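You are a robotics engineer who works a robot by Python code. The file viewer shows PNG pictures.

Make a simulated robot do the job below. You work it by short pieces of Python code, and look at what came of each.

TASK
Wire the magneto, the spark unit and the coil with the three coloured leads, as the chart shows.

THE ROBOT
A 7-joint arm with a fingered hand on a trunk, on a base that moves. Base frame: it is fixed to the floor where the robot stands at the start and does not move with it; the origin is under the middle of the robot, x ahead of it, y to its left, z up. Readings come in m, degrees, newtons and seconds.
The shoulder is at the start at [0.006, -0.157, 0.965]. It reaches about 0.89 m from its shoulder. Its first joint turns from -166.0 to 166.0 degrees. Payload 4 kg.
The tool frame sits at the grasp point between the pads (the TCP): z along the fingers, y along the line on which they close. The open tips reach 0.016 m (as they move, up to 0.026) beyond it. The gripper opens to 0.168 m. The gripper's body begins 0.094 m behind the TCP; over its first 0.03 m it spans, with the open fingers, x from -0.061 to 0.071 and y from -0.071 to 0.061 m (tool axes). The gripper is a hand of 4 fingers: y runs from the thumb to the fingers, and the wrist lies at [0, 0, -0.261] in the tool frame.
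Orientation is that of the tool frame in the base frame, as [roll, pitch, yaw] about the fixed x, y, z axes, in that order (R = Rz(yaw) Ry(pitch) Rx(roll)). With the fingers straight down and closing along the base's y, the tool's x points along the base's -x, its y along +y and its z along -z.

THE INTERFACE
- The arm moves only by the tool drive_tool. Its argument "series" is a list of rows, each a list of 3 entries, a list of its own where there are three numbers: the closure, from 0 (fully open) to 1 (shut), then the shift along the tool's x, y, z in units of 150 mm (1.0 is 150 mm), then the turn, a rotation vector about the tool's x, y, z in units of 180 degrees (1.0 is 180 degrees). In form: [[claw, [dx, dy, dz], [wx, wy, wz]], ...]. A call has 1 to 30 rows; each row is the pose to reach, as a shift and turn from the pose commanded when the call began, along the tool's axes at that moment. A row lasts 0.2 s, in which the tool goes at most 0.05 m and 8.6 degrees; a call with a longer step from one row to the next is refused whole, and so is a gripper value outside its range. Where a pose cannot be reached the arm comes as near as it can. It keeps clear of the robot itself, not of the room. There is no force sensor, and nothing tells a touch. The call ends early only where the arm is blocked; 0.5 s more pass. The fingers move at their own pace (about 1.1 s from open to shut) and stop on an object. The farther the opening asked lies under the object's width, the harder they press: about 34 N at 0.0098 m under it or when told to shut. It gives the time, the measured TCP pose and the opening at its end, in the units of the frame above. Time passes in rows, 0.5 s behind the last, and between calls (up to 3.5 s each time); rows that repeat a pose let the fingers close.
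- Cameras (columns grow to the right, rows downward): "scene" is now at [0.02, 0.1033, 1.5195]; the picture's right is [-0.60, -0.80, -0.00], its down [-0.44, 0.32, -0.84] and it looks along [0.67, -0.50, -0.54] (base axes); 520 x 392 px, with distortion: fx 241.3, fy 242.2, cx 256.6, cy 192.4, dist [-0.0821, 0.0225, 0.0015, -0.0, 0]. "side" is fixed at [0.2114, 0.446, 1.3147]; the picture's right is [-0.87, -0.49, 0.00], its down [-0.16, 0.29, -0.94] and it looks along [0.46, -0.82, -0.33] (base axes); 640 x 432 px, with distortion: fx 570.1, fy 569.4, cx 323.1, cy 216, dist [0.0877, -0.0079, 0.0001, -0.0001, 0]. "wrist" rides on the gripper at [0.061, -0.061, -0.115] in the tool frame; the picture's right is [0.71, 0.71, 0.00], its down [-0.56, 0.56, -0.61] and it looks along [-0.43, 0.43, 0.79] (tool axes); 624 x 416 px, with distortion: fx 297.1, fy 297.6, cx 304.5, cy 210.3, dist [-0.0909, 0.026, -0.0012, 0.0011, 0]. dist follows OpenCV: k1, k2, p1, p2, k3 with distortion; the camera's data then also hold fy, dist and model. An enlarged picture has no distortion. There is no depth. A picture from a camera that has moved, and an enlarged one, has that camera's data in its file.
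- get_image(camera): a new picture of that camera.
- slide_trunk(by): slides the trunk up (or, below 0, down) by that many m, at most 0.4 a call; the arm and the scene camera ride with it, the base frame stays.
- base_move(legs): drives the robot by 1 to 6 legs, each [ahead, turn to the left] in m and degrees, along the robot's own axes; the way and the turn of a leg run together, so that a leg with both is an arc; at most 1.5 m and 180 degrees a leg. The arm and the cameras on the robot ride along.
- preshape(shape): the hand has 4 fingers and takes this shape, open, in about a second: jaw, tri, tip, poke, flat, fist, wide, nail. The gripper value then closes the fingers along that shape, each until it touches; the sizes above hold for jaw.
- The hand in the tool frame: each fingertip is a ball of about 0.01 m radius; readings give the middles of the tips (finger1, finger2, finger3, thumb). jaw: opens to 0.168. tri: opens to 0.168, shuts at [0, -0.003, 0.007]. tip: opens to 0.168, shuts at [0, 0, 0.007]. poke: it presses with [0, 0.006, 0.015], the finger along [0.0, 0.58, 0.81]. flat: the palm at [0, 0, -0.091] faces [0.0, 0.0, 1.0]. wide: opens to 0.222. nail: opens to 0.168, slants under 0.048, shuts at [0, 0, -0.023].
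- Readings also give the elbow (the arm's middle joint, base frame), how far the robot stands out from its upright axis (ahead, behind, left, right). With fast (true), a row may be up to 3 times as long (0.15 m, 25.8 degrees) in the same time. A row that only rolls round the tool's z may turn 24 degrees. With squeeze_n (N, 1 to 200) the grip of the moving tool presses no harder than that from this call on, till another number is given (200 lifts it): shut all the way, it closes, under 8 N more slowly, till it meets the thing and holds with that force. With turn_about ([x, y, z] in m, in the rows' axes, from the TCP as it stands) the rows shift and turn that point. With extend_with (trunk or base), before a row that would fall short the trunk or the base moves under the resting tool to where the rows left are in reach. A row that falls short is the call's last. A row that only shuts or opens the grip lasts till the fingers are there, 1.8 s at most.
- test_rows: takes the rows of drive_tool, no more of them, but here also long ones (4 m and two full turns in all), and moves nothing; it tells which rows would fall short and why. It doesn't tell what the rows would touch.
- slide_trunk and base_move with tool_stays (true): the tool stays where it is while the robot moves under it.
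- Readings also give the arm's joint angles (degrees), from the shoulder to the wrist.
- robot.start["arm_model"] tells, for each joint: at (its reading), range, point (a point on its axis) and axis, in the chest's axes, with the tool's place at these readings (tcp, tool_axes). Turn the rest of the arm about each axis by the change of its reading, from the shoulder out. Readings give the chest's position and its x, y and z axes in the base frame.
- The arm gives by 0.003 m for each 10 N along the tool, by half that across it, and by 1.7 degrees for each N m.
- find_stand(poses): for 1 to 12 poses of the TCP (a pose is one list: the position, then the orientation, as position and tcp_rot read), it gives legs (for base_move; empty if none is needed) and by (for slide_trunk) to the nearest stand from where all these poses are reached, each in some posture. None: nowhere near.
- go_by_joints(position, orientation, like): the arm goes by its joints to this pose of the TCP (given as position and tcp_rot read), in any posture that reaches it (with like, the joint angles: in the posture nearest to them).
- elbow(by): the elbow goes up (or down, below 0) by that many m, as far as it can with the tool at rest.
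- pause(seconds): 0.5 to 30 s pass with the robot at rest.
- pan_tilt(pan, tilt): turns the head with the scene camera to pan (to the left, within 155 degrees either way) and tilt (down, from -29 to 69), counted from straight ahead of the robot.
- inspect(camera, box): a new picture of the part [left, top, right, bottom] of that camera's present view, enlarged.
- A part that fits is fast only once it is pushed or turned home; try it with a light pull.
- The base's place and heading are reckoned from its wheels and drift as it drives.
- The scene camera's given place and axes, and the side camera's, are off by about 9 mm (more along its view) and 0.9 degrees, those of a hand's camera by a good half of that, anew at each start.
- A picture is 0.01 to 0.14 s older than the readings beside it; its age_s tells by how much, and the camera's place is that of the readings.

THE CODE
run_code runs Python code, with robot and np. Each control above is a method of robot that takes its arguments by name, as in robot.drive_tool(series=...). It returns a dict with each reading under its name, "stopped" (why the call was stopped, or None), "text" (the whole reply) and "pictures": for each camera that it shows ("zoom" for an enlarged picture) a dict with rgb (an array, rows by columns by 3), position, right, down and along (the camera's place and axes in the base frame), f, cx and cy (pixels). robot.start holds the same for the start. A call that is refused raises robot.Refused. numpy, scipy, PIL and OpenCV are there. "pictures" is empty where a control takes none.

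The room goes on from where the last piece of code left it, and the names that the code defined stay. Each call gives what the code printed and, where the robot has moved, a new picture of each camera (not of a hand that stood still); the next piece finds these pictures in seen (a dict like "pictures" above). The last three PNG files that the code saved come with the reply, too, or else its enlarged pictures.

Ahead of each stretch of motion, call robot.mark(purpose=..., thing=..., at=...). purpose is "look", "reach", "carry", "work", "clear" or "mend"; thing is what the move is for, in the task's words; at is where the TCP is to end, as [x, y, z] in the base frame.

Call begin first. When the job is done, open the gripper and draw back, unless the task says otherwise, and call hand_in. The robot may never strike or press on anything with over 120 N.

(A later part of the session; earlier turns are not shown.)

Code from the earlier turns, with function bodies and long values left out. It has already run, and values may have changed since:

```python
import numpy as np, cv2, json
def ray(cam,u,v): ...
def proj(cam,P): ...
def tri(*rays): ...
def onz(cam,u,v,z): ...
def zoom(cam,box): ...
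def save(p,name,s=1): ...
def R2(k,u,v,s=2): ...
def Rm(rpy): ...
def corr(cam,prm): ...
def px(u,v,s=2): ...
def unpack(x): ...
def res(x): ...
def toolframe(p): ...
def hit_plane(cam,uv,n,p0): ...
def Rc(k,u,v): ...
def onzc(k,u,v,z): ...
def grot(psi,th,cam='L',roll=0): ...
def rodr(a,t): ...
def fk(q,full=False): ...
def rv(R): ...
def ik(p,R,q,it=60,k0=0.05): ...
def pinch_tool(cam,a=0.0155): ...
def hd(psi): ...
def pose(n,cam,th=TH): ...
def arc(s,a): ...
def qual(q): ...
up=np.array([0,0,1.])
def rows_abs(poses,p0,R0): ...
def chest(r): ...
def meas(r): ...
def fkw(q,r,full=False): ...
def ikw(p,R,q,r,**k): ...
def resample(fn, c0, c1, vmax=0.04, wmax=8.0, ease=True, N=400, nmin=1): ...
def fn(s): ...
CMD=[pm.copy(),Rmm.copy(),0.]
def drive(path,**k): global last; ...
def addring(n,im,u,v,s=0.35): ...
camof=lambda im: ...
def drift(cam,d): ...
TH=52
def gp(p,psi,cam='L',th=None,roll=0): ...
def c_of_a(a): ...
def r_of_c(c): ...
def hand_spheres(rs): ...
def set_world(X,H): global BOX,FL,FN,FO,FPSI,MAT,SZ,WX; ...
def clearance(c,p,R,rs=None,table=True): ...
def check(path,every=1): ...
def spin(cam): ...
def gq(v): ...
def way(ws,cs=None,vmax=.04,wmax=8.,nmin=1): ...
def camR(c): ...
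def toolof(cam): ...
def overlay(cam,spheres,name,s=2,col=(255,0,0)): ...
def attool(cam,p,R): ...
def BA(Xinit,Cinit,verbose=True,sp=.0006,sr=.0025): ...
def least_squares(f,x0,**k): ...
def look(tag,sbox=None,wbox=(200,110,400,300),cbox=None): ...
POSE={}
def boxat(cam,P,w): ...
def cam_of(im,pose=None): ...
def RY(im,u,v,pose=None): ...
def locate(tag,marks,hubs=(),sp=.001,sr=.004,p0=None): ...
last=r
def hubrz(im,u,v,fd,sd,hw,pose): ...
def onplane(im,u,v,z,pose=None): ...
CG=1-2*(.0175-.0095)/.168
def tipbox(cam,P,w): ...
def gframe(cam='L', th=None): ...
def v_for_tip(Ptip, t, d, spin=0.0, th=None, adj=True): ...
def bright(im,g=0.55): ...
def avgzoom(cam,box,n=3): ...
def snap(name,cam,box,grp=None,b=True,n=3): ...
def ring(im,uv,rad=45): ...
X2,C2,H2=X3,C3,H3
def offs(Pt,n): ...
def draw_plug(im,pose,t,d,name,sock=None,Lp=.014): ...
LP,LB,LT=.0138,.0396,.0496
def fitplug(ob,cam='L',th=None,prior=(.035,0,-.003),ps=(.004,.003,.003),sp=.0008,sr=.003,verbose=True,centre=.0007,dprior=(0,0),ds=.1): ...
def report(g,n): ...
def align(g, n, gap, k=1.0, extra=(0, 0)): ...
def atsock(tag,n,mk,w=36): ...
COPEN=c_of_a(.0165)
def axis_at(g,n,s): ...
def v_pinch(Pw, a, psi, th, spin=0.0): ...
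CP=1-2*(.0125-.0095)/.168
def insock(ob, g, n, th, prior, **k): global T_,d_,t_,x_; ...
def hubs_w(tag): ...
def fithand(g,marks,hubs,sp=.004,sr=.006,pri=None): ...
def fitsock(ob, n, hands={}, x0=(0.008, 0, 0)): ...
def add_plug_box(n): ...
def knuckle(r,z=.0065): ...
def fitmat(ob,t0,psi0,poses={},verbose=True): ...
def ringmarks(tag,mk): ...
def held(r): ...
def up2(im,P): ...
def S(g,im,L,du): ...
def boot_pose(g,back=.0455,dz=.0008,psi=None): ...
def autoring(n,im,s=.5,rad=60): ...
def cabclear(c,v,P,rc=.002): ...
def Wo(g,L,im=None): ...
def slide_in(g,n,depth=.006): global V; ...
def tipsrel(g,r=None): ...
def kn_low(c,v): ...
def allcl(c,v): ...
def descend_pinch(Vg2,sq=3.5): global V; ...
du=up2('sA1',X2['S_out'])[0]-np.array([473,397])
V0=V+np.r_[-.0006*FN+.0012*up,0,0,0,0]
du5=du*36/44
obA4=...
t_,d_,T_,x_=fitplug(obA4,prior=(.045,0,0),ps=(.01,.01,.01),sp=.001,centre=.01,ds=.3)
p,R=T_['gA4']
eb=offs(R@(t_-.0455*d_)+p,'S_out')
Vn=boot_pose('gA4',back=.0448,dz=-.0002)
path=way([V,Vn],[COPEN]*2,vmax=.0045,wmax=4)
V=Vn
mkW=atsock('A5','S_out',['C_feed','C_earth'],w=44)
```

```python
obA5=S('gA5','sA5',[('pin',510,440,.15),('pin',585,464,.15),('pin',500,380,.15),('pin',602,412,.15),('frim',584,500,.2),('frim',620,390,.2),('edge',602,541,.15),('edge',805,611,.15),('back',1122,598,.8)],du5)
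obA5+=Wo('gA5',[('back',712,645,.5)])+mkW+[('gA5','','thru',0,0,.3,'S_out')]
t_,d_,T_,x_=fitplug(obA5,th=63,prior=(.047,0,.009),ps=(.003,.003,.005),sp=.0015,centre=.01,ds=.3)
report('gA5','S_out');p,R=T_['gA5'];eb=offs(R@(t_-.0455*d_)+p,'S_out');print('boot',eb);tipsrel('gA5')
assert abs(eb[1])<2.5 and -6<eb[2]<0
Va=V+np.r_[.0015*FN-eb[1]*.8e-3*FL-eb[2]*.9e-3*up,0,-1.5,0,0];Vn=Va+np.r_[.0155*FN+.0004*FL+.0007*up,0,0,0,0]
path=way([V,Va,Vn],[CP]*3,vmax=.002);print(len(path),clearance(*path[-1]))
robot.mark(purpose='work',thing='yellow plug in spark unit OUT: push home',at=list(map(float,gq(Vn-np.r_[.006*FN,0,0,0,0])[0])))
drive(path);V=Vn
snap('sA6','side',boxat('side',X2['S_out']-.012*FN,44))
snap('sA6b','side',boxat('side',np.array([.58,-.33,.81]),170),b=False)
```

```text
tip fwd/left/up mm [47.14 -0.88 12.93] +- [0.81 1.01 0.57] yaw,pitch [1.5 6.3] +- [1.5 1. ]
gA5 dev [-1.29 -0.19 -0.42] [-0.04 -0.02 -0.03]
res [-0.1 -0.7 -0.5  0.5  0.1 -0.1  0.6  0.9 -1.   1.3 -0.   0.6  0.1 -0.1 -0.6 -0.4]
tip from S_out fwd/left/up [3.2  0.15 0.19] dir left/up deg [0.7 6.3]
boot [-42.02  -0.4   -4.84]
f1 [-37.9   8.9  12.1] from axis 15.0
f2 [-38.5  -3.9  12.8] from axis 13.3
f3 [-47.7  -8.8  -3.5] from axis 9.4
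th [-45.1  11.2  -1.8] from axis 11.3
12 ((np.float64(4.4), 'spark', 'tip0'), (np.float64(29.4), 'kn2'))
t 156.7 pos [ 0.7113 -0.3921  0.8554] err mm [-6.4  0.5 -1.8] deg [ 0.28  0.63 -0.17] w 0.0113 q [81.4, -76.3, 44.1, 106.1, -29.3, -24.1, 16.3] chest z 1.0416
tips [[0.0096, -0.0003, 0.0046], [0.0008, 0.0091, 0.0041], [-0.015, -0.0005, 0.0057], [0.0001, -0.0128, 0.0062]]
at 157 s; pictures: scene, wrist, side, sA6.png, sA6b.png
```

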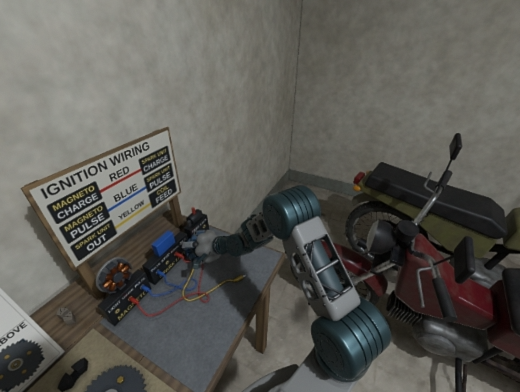

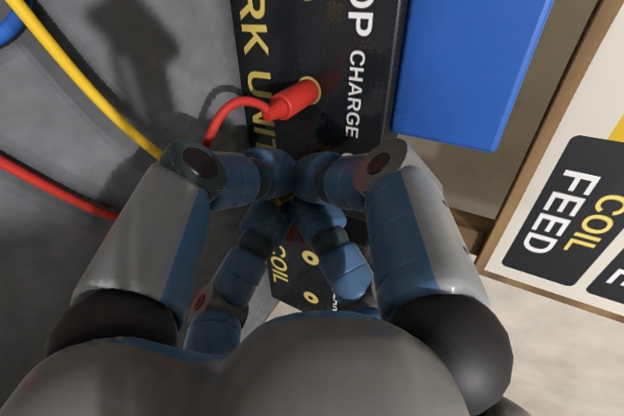

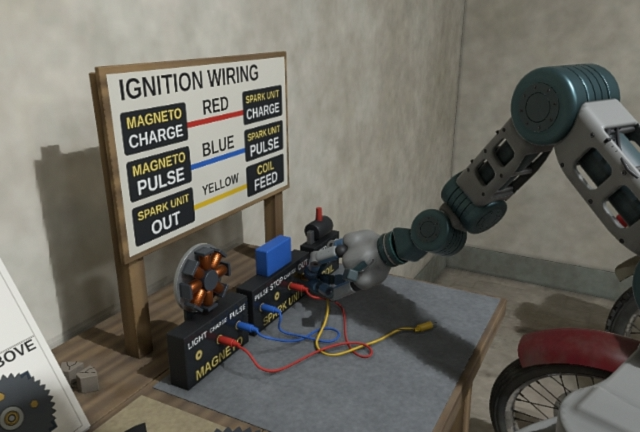

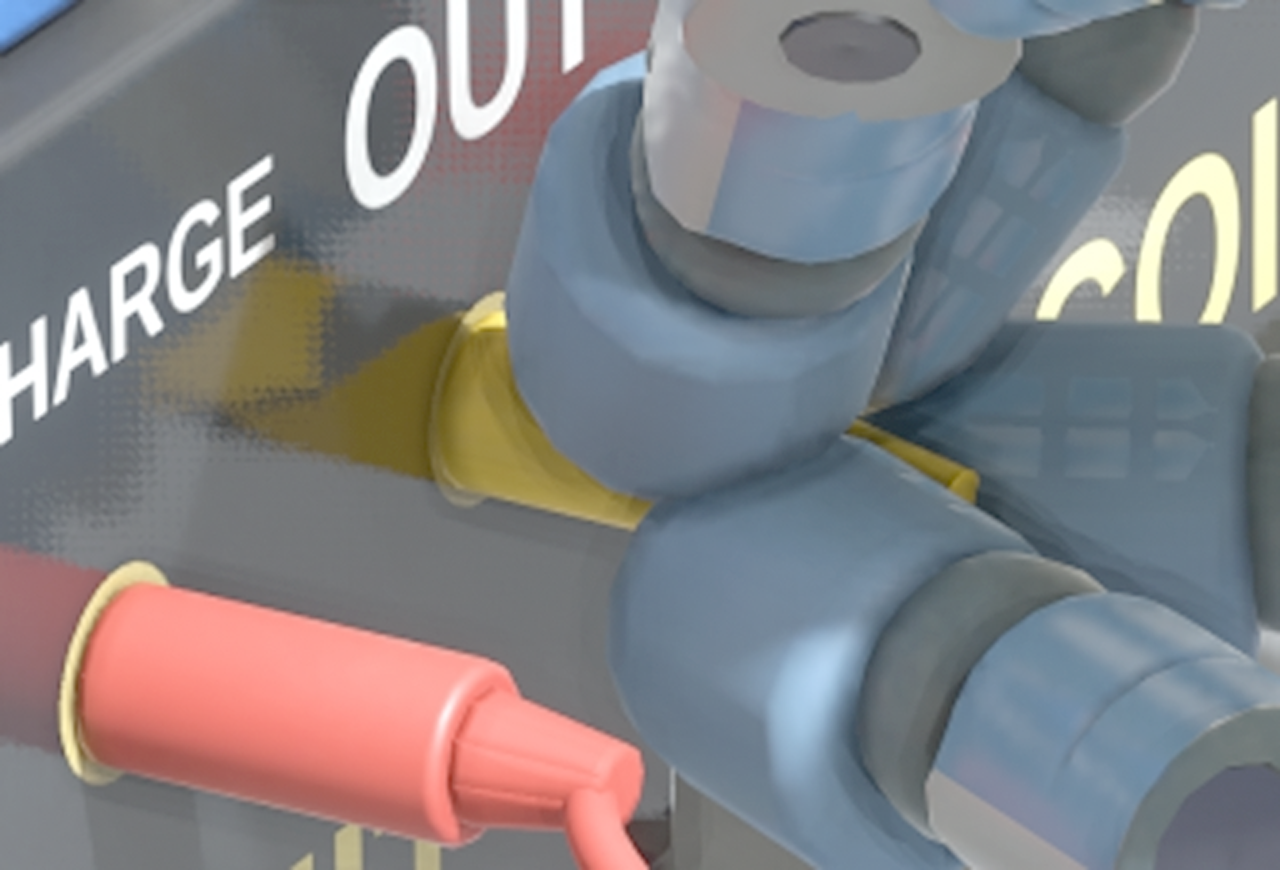

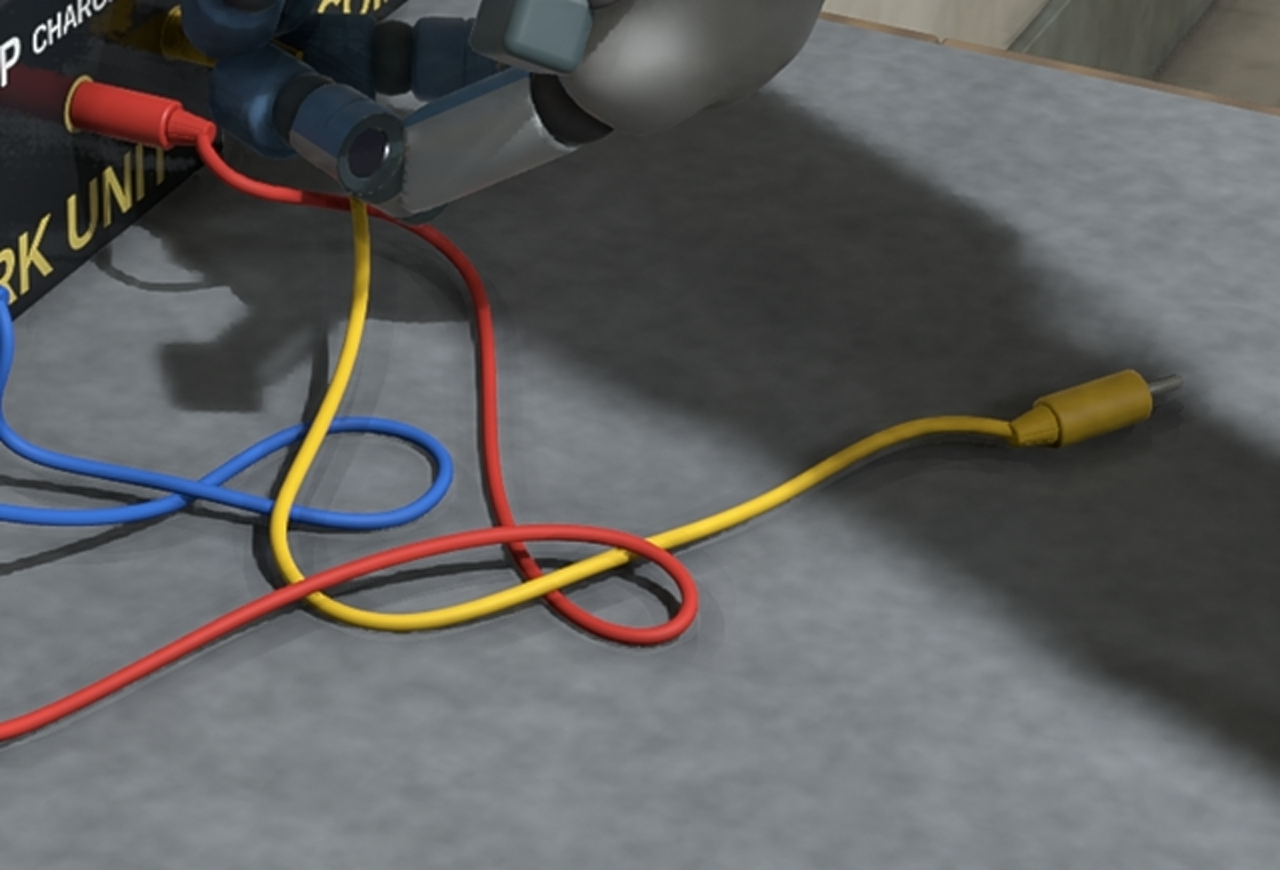

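```python
Vn=V+np.r_[.0017*FN,0,0,0,0]
drive(way([V,Vn],[CP]*2,vmax=.0018));V=Vn
snap('sA7','side',boxat('side',X2['S_out']-.012*FN,44))
Vn=V+np.r_[-.0090*FN-.0004*FL-.0008*up,0,0,0,0]
robot.mark(purpose='work',thing='yellow plug in spark unit OUT: light pull',at=list(map(float,gq(Vn)[0])))
drive(way([V,Vn],[CP]*2,vmax=.003));V=Vn
snap('sA8','side',boxat('side',X2['S_out']-.012*FN,44))
add_plug_box('S_out')
Pm=(X2['y2tip']+X2['y2back'])/2
snap('sy2','side',boxat('side',Pm,44))
snap('cy2','scene',boxat('scene',Pm,28))
```

```text
t 157.0 pos [ 0.7114 -0.3922  0.8552] err mm [-8.   0.3 -2. ] deg [ 0.4   0.66 -0.01] w 0.0114 q [81.3, -76.3, 44.1, 106.0, -29.2, -24.1, 16.4] chest z 1.0416
tips [[0.0096, -0.0003, 0.0046], [0.0008, 0.0091, 0.0041], [-0.015, -0.0005, 0.0057], [0.0001, -0.0128, 0.0062]]
t 158.3 pos [ 0.7097 -0.3909  0.856 ] err mm [-0.7  2.2 -0.4] deg [0.11 0.28 0.02] w 0.0111 q [81.7, -76.4, 44.1, 106.5, -29.8, -24.8, 15.6] chest z 1.0416
tips [[0.0096, -0.0003, 0.0046], [0.0008, 0.0091, 0.0041], [-0.015, -0.0005, 0.0057], [0.0001, -0.0128, 0.0062]]
at 158 s; pictures: scene, wrist, side, sA8.png, sy2.png, cy2.png
```

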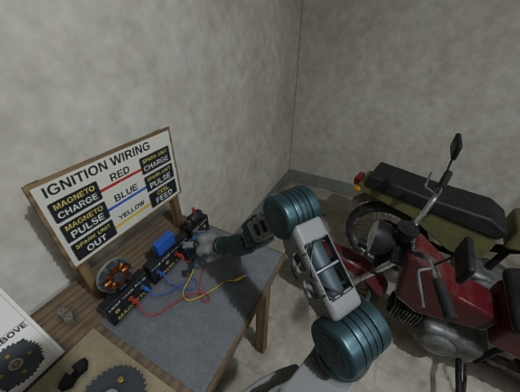

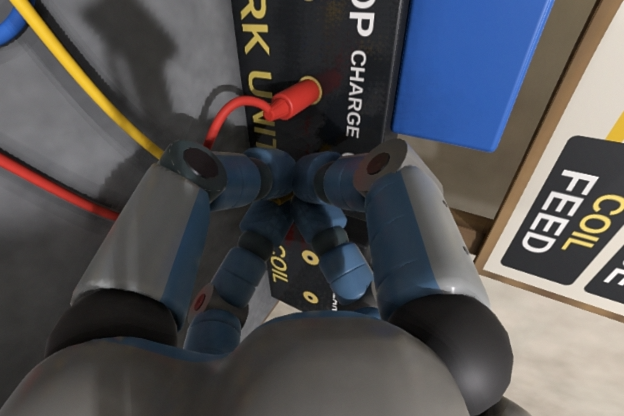

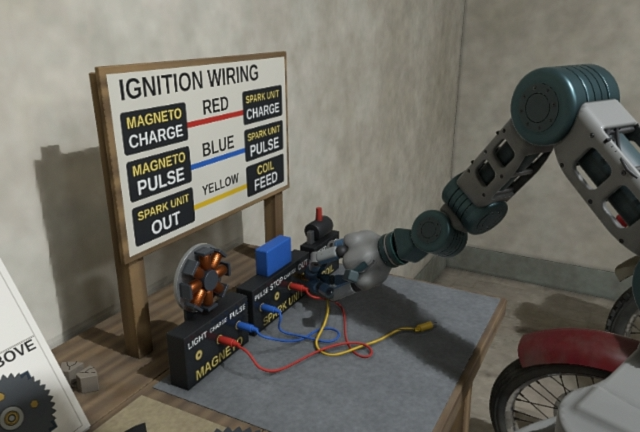

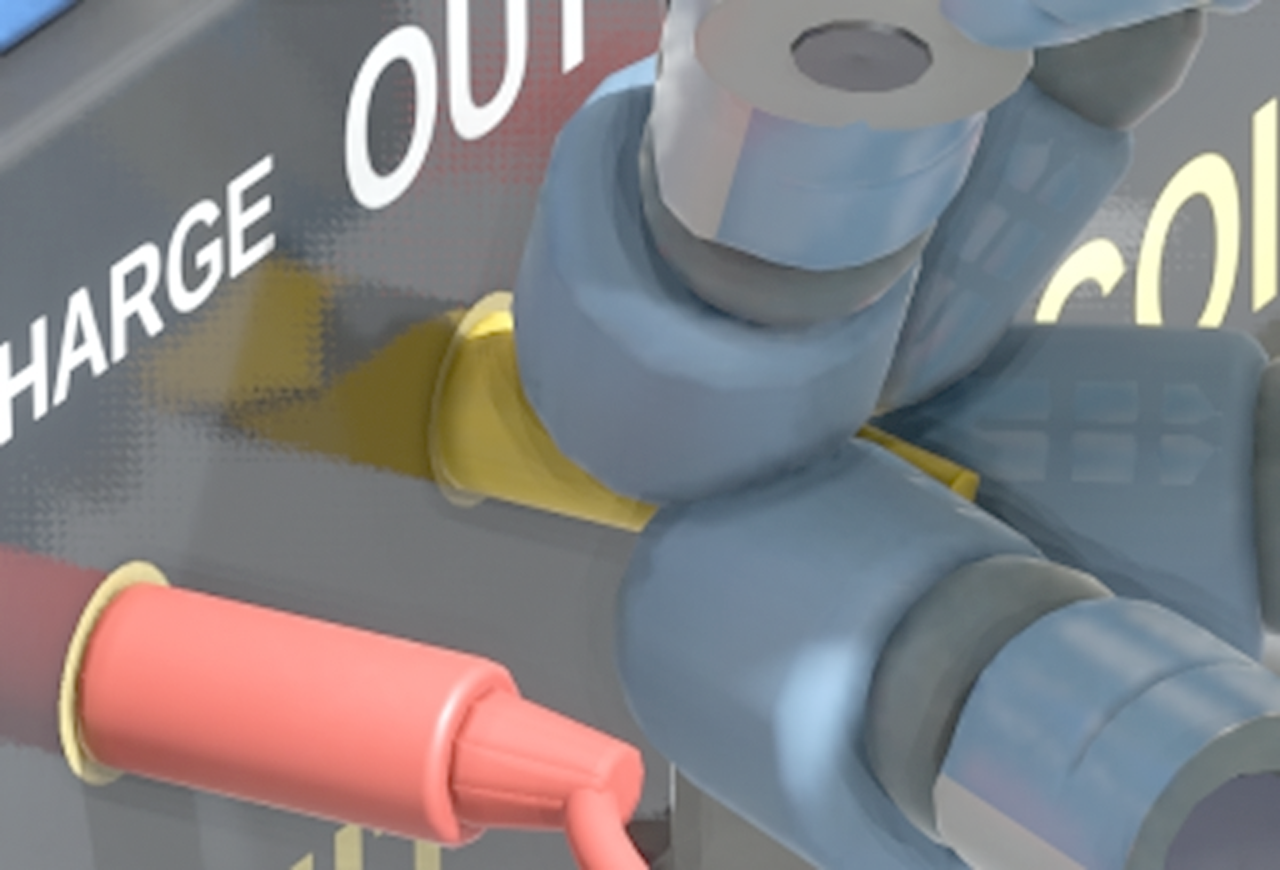

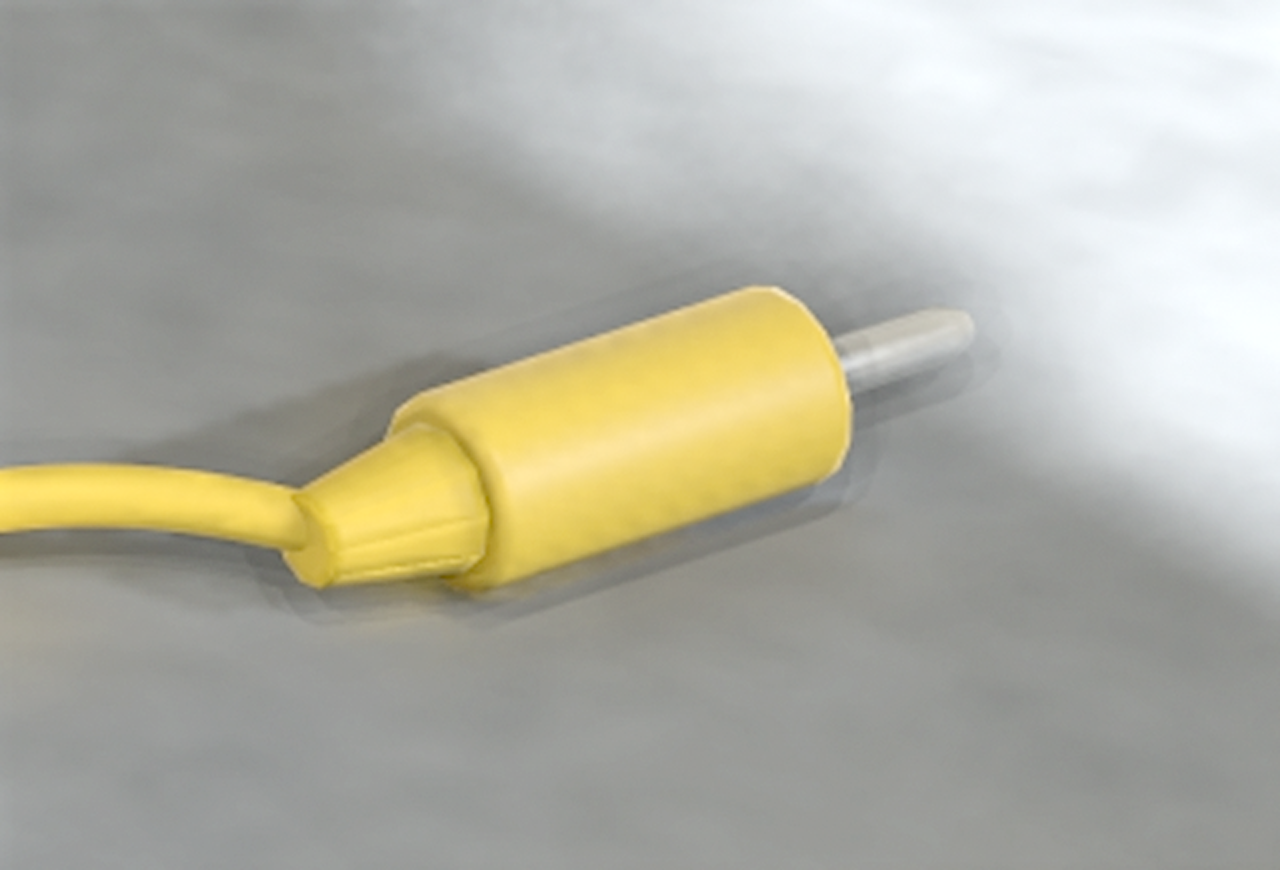

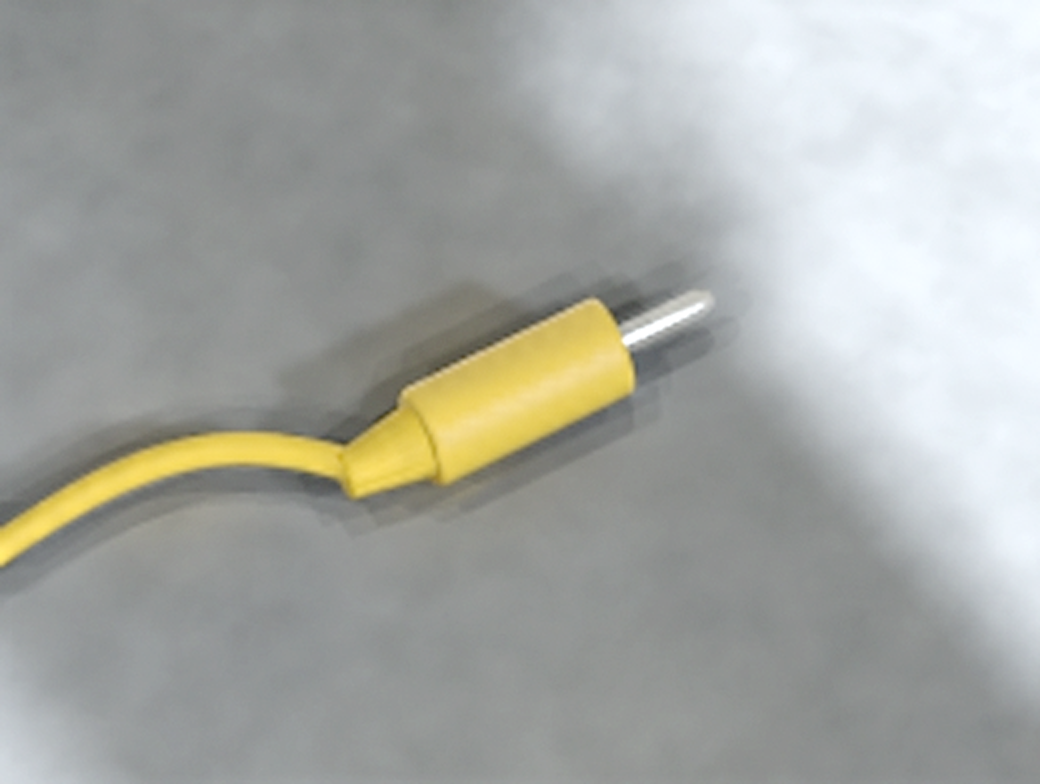

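```python
ob=[('sy2','tip',968,327,.5),('sy2','back',308,540,.5),('sy2','edge',415,397,.3),('sy2','edge',750,287,.3),('sy2','edge',495,587,.3),('sy2','edge',828,477,.3),
('cy2','tip',712,297,.6),('cy2','back',346,475,.6),('cy2','edge',405,391,.4),('cy2','edge',588,298,.4),('cy2','edge',447,484,.4),('cy2','edge',630,393,.4)]
ty2,py2=fitmat(ob,X2['y2tip'],-120);print(X2['y2tip'])
g=ty2-.0338*hd(py2);g[2]=.8084;Vg=np.r_[g+[.0002,-.002,0],py2,TH,0,0];print(Vg)
Vh=Vg+np.r_[.017*up,0,0,0,0]
w1=V+np.r_[-.014*FN+.008*up,0,-2,0,0]
ws=[V,w1,np.r_[.650,-.395,.876,-12,56,0,0],np.r_[.565,-.385,.872,-66,TH,0,0],np.r_[.512,-.387,.846,-110,TH,0,0],Vh]
pathY=[(COPEN,)+gq(V)]*2+way(ws,[COPEN]*6,vmax=.03,wmax=7.5)
check(pathY,3)
assert 'every row is in reach' in robot.test_rows(series=rows_abs(pathY+[(COPEN,)+gq(Vg)],CMD[0],CMD[1]))['text']
robot.mark(purpose='reach',thing='second plug of the yellow lead',at=list(map(float,gq(Vg)[0])))
drive(pathY,squeeze_n=3.5);V=Vh
POSE['gB1']=(CMD[0].copy(),CMD[1].copy(),last)
snap('wB1','wrist',[150,120,350,254],'gB1')
snap('sB1','side',boxat('side',np.array([.50,-.39,.825]),60))
```

```text
tip [ 0.4821 -0.4172  0.8085] +- [0.4 0.5 0.5] psi,pitch [-120.9    0.1] +- [0.9 0.8] res [ 0.4 -0.5  0.8 -0.2 -0.2 -0.  -0.6 -0.5 -0.8 -0.1 -0.7  0.2 -0.8  0.1  0.1  0.1 -0.2  0. ]
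[ 0.4826 -0.4169  0.8082]
[   0.4997   -0.3902    0.8084 -120.8674   52.        0.        0.    ]
0 0.84 [ 0.71  -0.393  0.856] ((np.float64(2.2), 'plug_S_out', 'tip2'), (np.float64(23.6), 'kn2'))
3 0.84 [ 0.675 -0.394  0.88 ] ((np.float64(27.3), 'boot_S_out', 'tip3'), (np.float64(50.5), 'dist2'))
6 0.84 [ 0.626 -0.395  0.892] ((np.float64(67.8), 'boot_S_out', 'tip0'), (np.float64(62.7), 'tip2'))
9 0.84 [ 0.594 -0.391  0.891] ((np.float64(91.8), 'boot_S_out', 'tip0'), (np.float64(61.3), 'tip2'))
12 0.84 [ 0.565 -0.389  0.888] ((np.float64(112.5), 'module', 'cam'), (np.float64(58.8), 'tip2'))
15 0.84 [ 0.537 -0.39   0.88 ] ((np.float64(94.3), 'module', 'cam'), (np.float64(50.3), 'tip2'))
18 0.84 [ 0.51  -0.391  0.862] ((np.float64(89.2), 'module', 'cam'), (np.float64(32.8), 'tip2'))
20 0.84 [ 0.498 -0.394  0.842] ((np.float64(79.2), 'boot_S_charge', 'cam'), (np.float64(12.4), 'tip2'))
every row is in reach
t 163.6 pos [ 0.4965 -0.393   0.8409] err mm [-1.1  0.6 -1. ] deg [-0.32 -0.12  0.16] w 0.0285 q [58.2, -97.4, 52.0, 94.3, 70.2, 53.2, 127.4] chest z 1.0453
tips [[0.0228, -0.0004, 0.0066], [-0.0001, 0.0238, 0.0067], [-0.024, -0.0004, 0.0063], [0.0001, -0.0239, 0.0072]]
at 164 s; pictures: scene, wrist, side, wB1.png, sB1.png
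```

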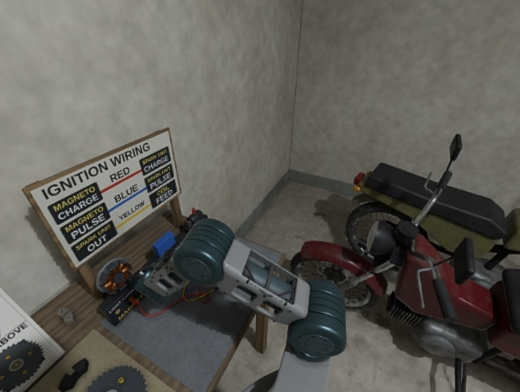

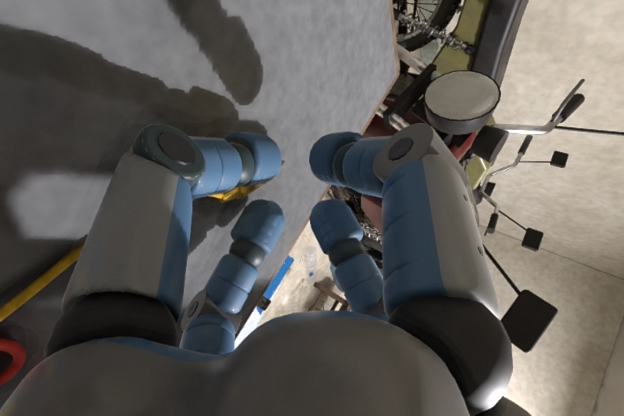

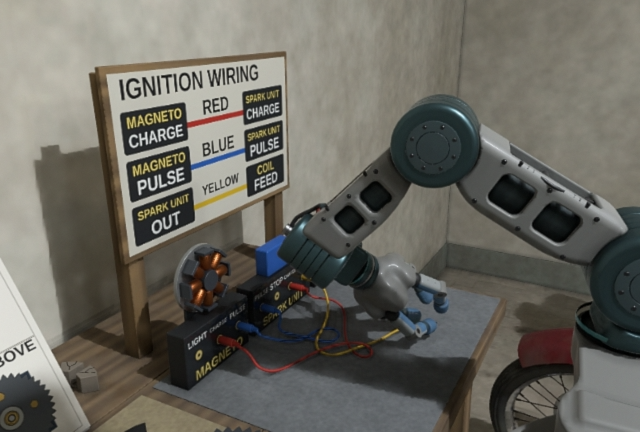

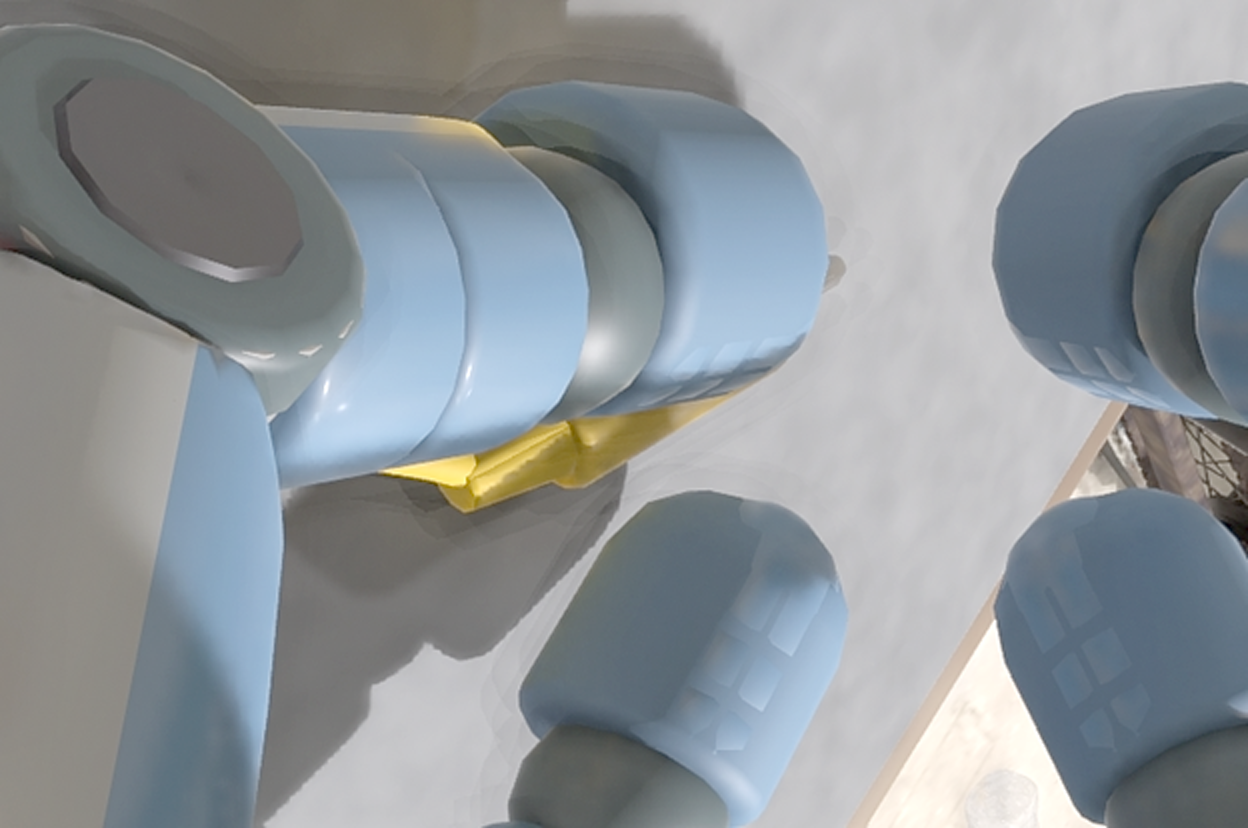

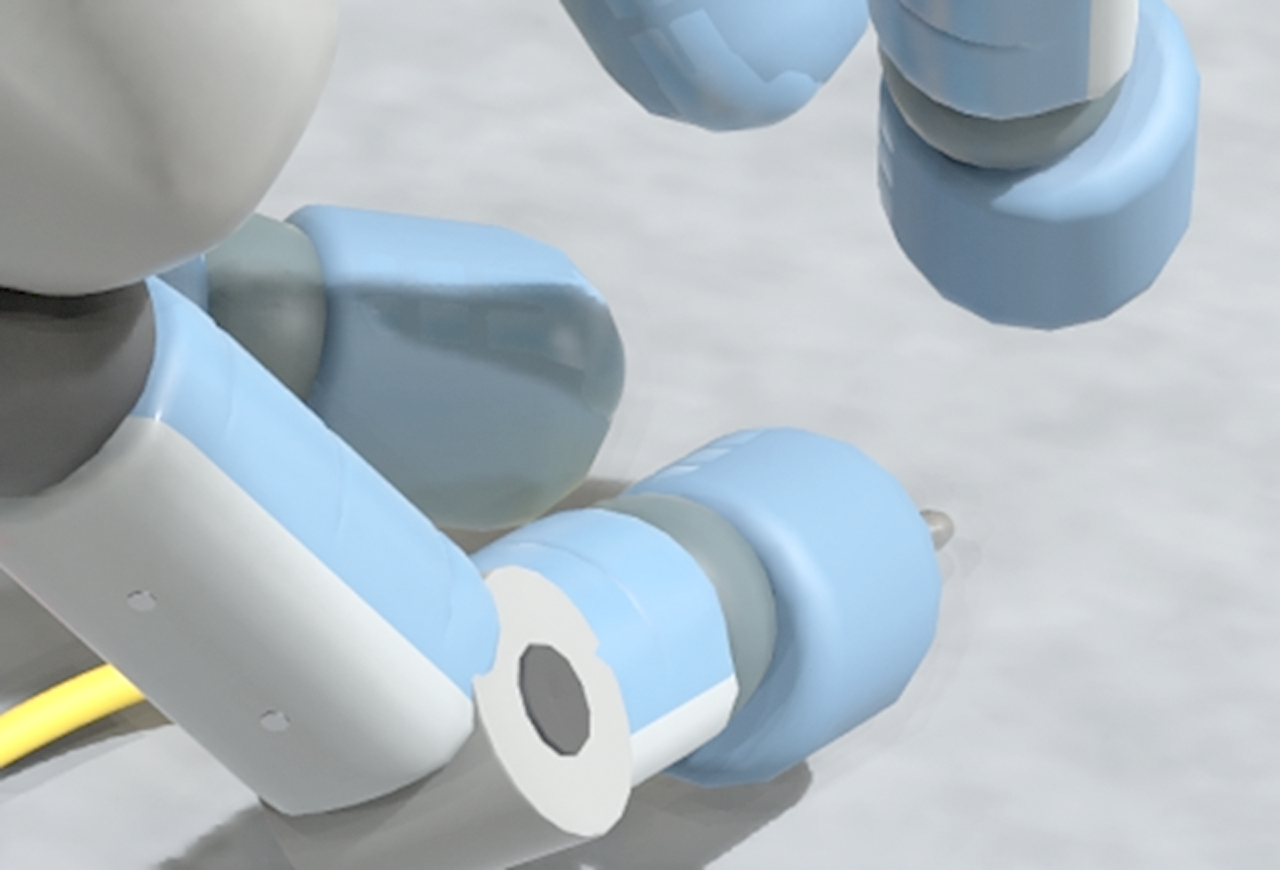

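```python
k=knuckle(.0236,.007)
mk=[('gB1','wB1','mark',841,264,.4,ty2),('gB1','wB1','mark',458,482,.7,ty2-LT*hd(py2))]
hub=[('gB1','sB1','hub',555,699,.6,np.array([-k[0],.0104,k[1]]))]
b=fithand('gB1',mk,hub,sp=.002,sr=.004)
dev=b[0]-CMD[0];print(dev)
Vg2=np.r_[ty2-.0338*hd(py2)-dev*[1,1,0],py2,TH,0,0];Vg2[2]=.8082;print(Vg,Vg2)
assert np.abs(Vg2-Vg).max()<.003
descend_pinch(Vg2)
POSE['gB2']=(CMD[0].copy(),CMD[1].copy(),last)
snap('wB2','wrist',[215,140,335,220],'gB2')
```

```text
gB1 dev [-0.34  0.36 -1.14] +- [0.5  0.41 0.5 ] [-0.02 -0.01  0.01] +- [0.21 0.23 0.22] res [-0.   0.  -0.  -0.1 -0.  -0.2]
[-0.0003  0.0004 -0.0011]
[   0.4997   -0.3902    0.8084 -120.8674   52.        0.        0.    ] [   0.4998   -0.3885    0.8082 -120.8674   52.        0.        0.    ]
t 166.2 pos [ 0.4979 -0.3897  0.8264] err mm [0.2 2.3 1.7] deg [ 0.15 -0.15  0.32] w 0.0212 q [58.6, -97.9, 54.1, 93.4, 68.1, 53.0, 129.7] chest z 1.0453
tips [[0.0136, 0.0002, 0.0043], [0.0004, 0.0127, 0.0041], [-0.0177, -0.0002, 0.0057], [0.0003, -0.0186, 0.0053]]
at 166 s; pictures: scene, wrist, side, wB2.png
```

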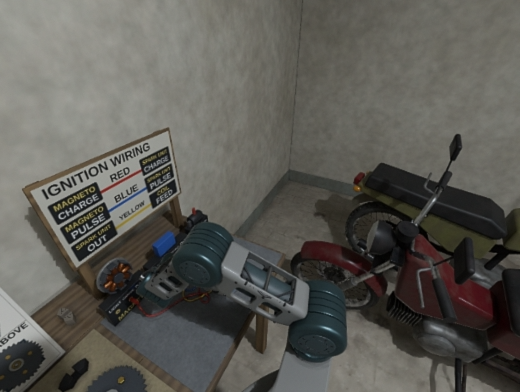

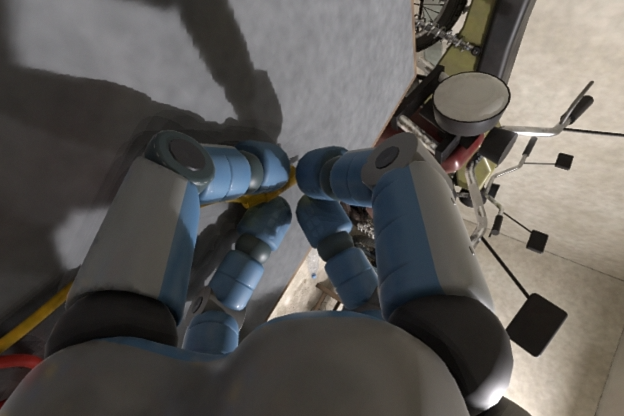

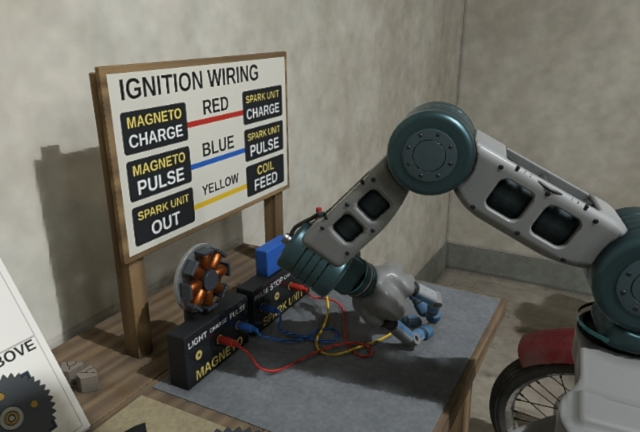

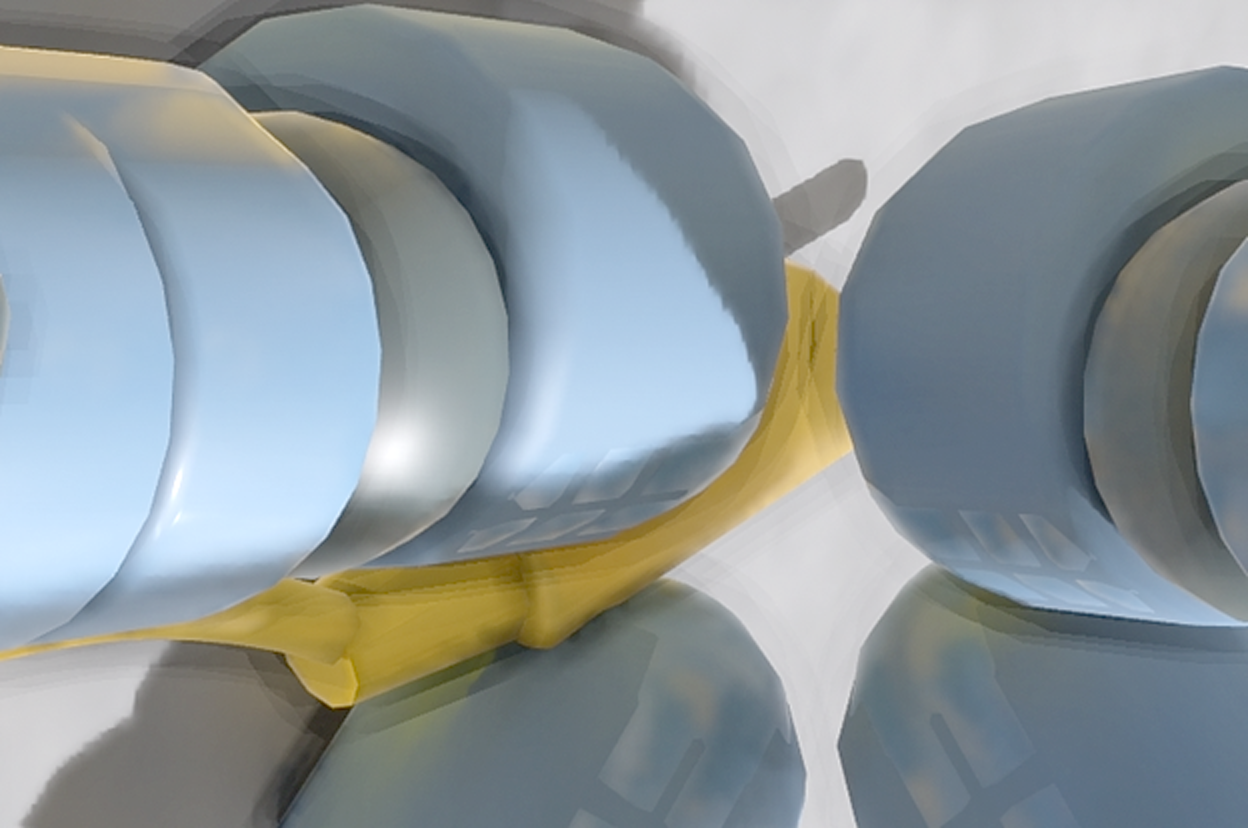

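```python
G=gframe('L');t_=pinch_tool('L')+G@np.array([.0360,.0005,-.0008]);d_=G@np.array([1.,.01,.008]);d_/=np.linalg.norm(d_)
Vs=v_for_tip(X2['C_feed']-.0055*FN,t_,d_)+np.r_[0.0005,.0003,-.0008,0,0,0,0];print(Vs)
V2=V+np.r_[.012*up,0,0,0,0]
ws=[V2,np.r_[.528,-.410,.836,-100,TH,0,0],np.r_[.583,-.447,.843,-62,TH,0,0],np.r_[.650,-.470,.849,-22,TH,0,0],Vs+np.r_[-.012*FN+.0005*up,-2,0,0,0],Vs]
p2=way(ws,[CG]*len(ws),vmax=.015,wmax=6.);check(p2,3);print(len(p2))
ok='every row is in reach' in robot.test_rows(series=rows_abs(p2,CMD[0],CMD[1]))['text']
if ok and min(clearance(*x)[0][0] for x in p2)>5:
    robot.mark(purpose='carry',thing='yellow lead to coil FEED',at=list(map(float,gq(Vs)[0])))
    r=drive(way([V,V2],[CG]*2,vmax=.004,nmin=3));V=V2
    if held(r):
        drive(p2);V=Vs
        mkW=atsock('B3','C_feed',['C_earth'])
```

```text
[ 0.7027 -0.4713  0.8478  0.5725 51.5416  0.      0.    ]
0 0.9 [ 0.502 -0.395  0.84 ] ((np.float64(75.9), 'boot_S_charge', 'cam'), (np.float64(13.3), 'tip2'))
3 0.9 [ 0.527 -0.414  0.853] ((np.float64(82.0), 'boot_S_charge', 'cam'), (np.float64(26.2), 'tip2'))
6 0.9 [ 0.554 -0.433  0.857] ((np.float64(88.7), 'module', 'cam'), (np.float64(30.3), 'tip2'))
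9 0.9 [ 0.581 -0.449  0.859] ((np.float64(98.8), 'boot_S_charge', 'cam'), (np.float64(32.9), 'tip2'))
12 0.9 [ 0.61  -0.461  0.862] ((np.float64(86.8), 'boot_S_out', 'dist0'), (np.float64(36.2), 'tip2'))
15 0.9 [ 0.642 -0.47   0.865] ((np.float64(71.3), 'boot_S_out', 'dist0'), (np.float64(39.0), 'tip2'))
18 0.9 [ 0.673 -0.472  0.865] ((np.float64(46.0), 'coil', 'tip0'), (np.float64(39.1), 'tip2'))
21 0.9 [ 0.707 -0.471  0.864] ((np.float64(14.1), 'coil', 'tip0'), (np.float64(38.1), 'tip2'))
every row is in reach
22
t 167.5 pos [ 0.498  -0.3912  0.8366] err mm [ 0.3  0.8 -0.1] deg [0.16 0.04 0.21] w 0.0183 q [58.2, -97.4, 52.3, 94.2, 69.4, 53.3, 128.0] chest z 1.0453
tips [[0.0148, -0.0001, 0.0051], [0.0003, 0.0144, 0.0043], [-0.0177, -0.0004, 0.0061], [0.0001, -0.0179, 0.0062]]
t 172.4 pos [ 0.706  -0.4712  0.8629] err mm [-0.8  0.  -1.4] deg [-0.24  0.03  0.04] w 0.015 q [81.3, -68.5, 46.6, 89.9, -29.3, -1.0, 17.9] chest z 1.0468
tips [[0.0181, -0.0002, 0.0067], [-0.0001, 0.0174, 0.0076], [-0.0174, -0.0004, 0.0064], [-0.0003, -0.0179, 0.0068]]
none C_earth wB3m0
at 172 s; pictures: scene, wrist, side, sB3.png, wB3.png
```

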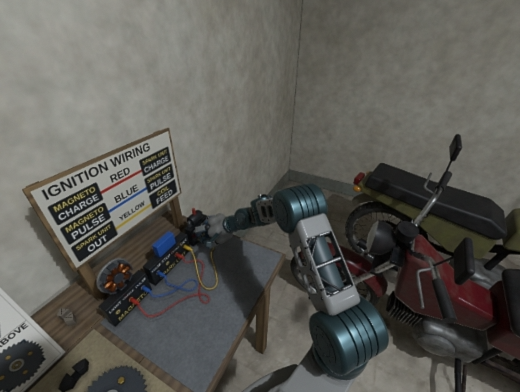

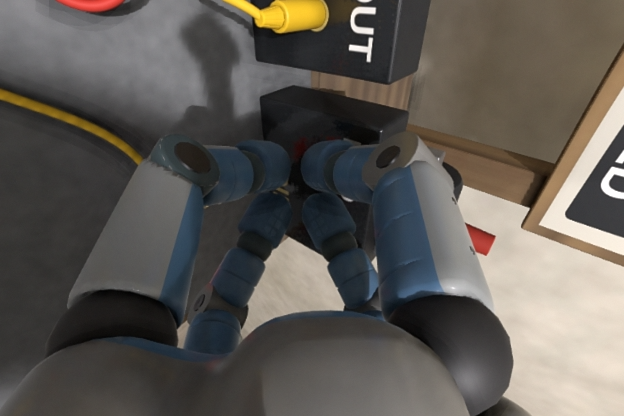

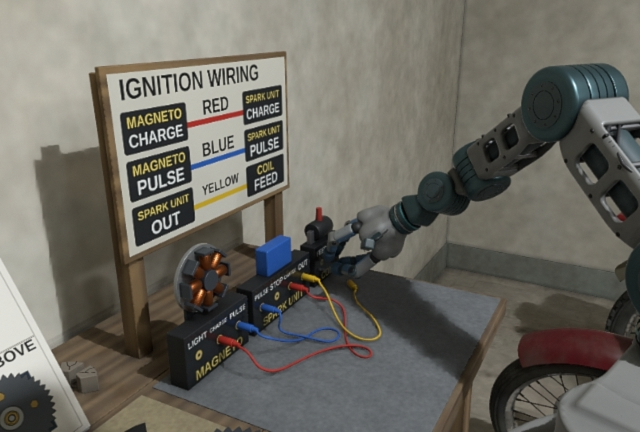

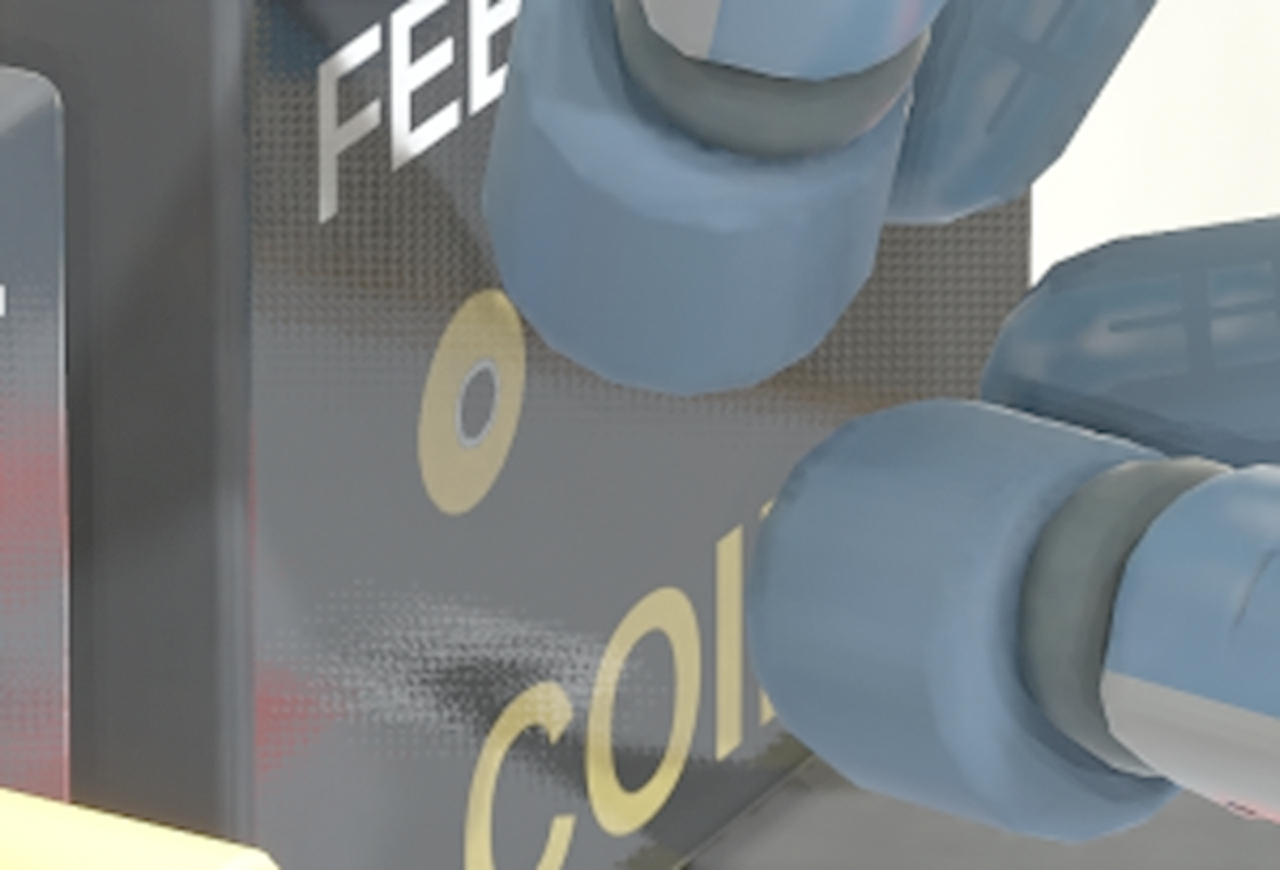

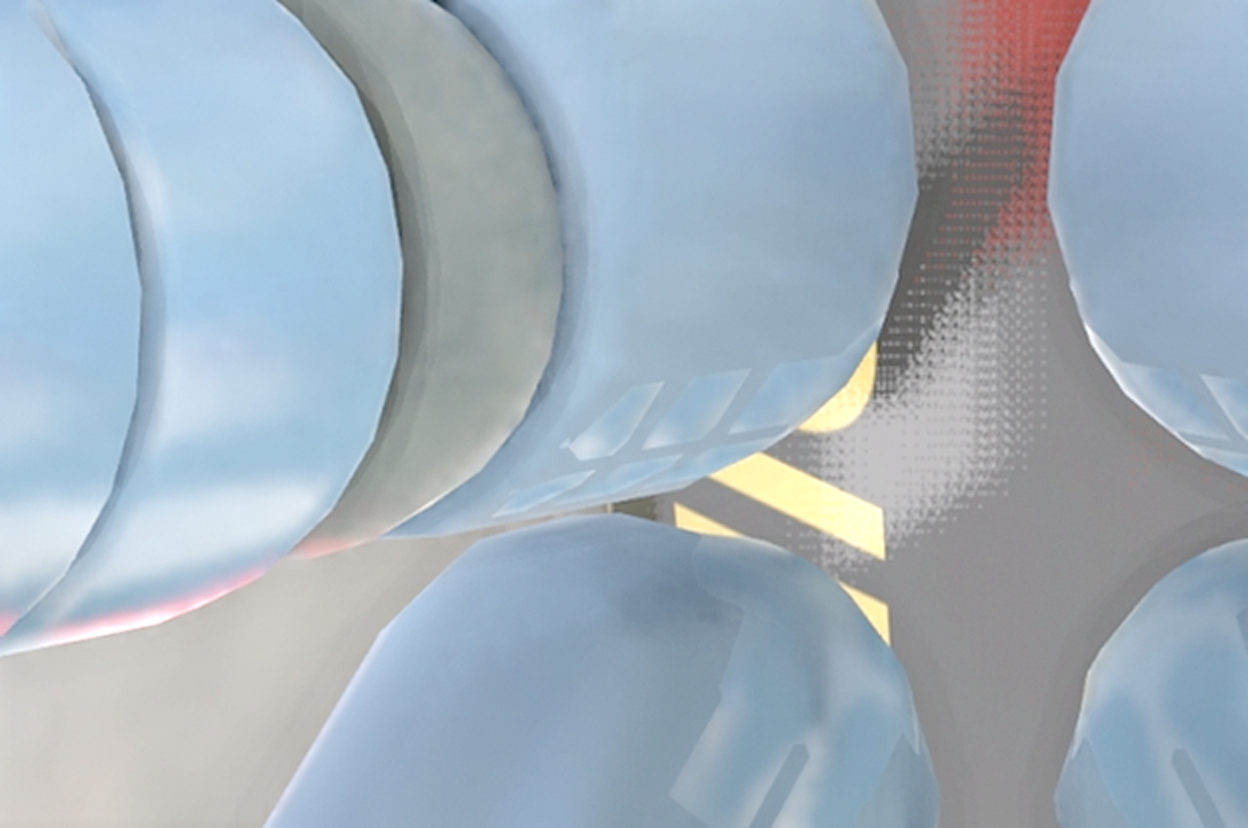

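```python
import inspect as _i
Pq=np.array([0.685,-0.46,H2[2]])
snap('sY5','side',boxat('side',Pq,72))
snap('cY5','scene',boxat('scene',Pq,60))
w=robot.get_image(camera='wrist')['pictures']['wrist'];save(bright(w),'wY5.png',2)
print(boxat('side',Pq,72),boxat('scene',Pq,60))
```

```text
[np.float64(308.93403615293164), np.float64(263.51505003462756), np.float64(380.93403615293164), np.float64(312.1150500346276)] [np.float64(177.72063230887474), np.float64(225.57077971480734), np.float64(237.72063230887474), np.float64(270.8015489455766)]
at 172 s; pictures: sY5.png, cY5.png, wY5.png
```

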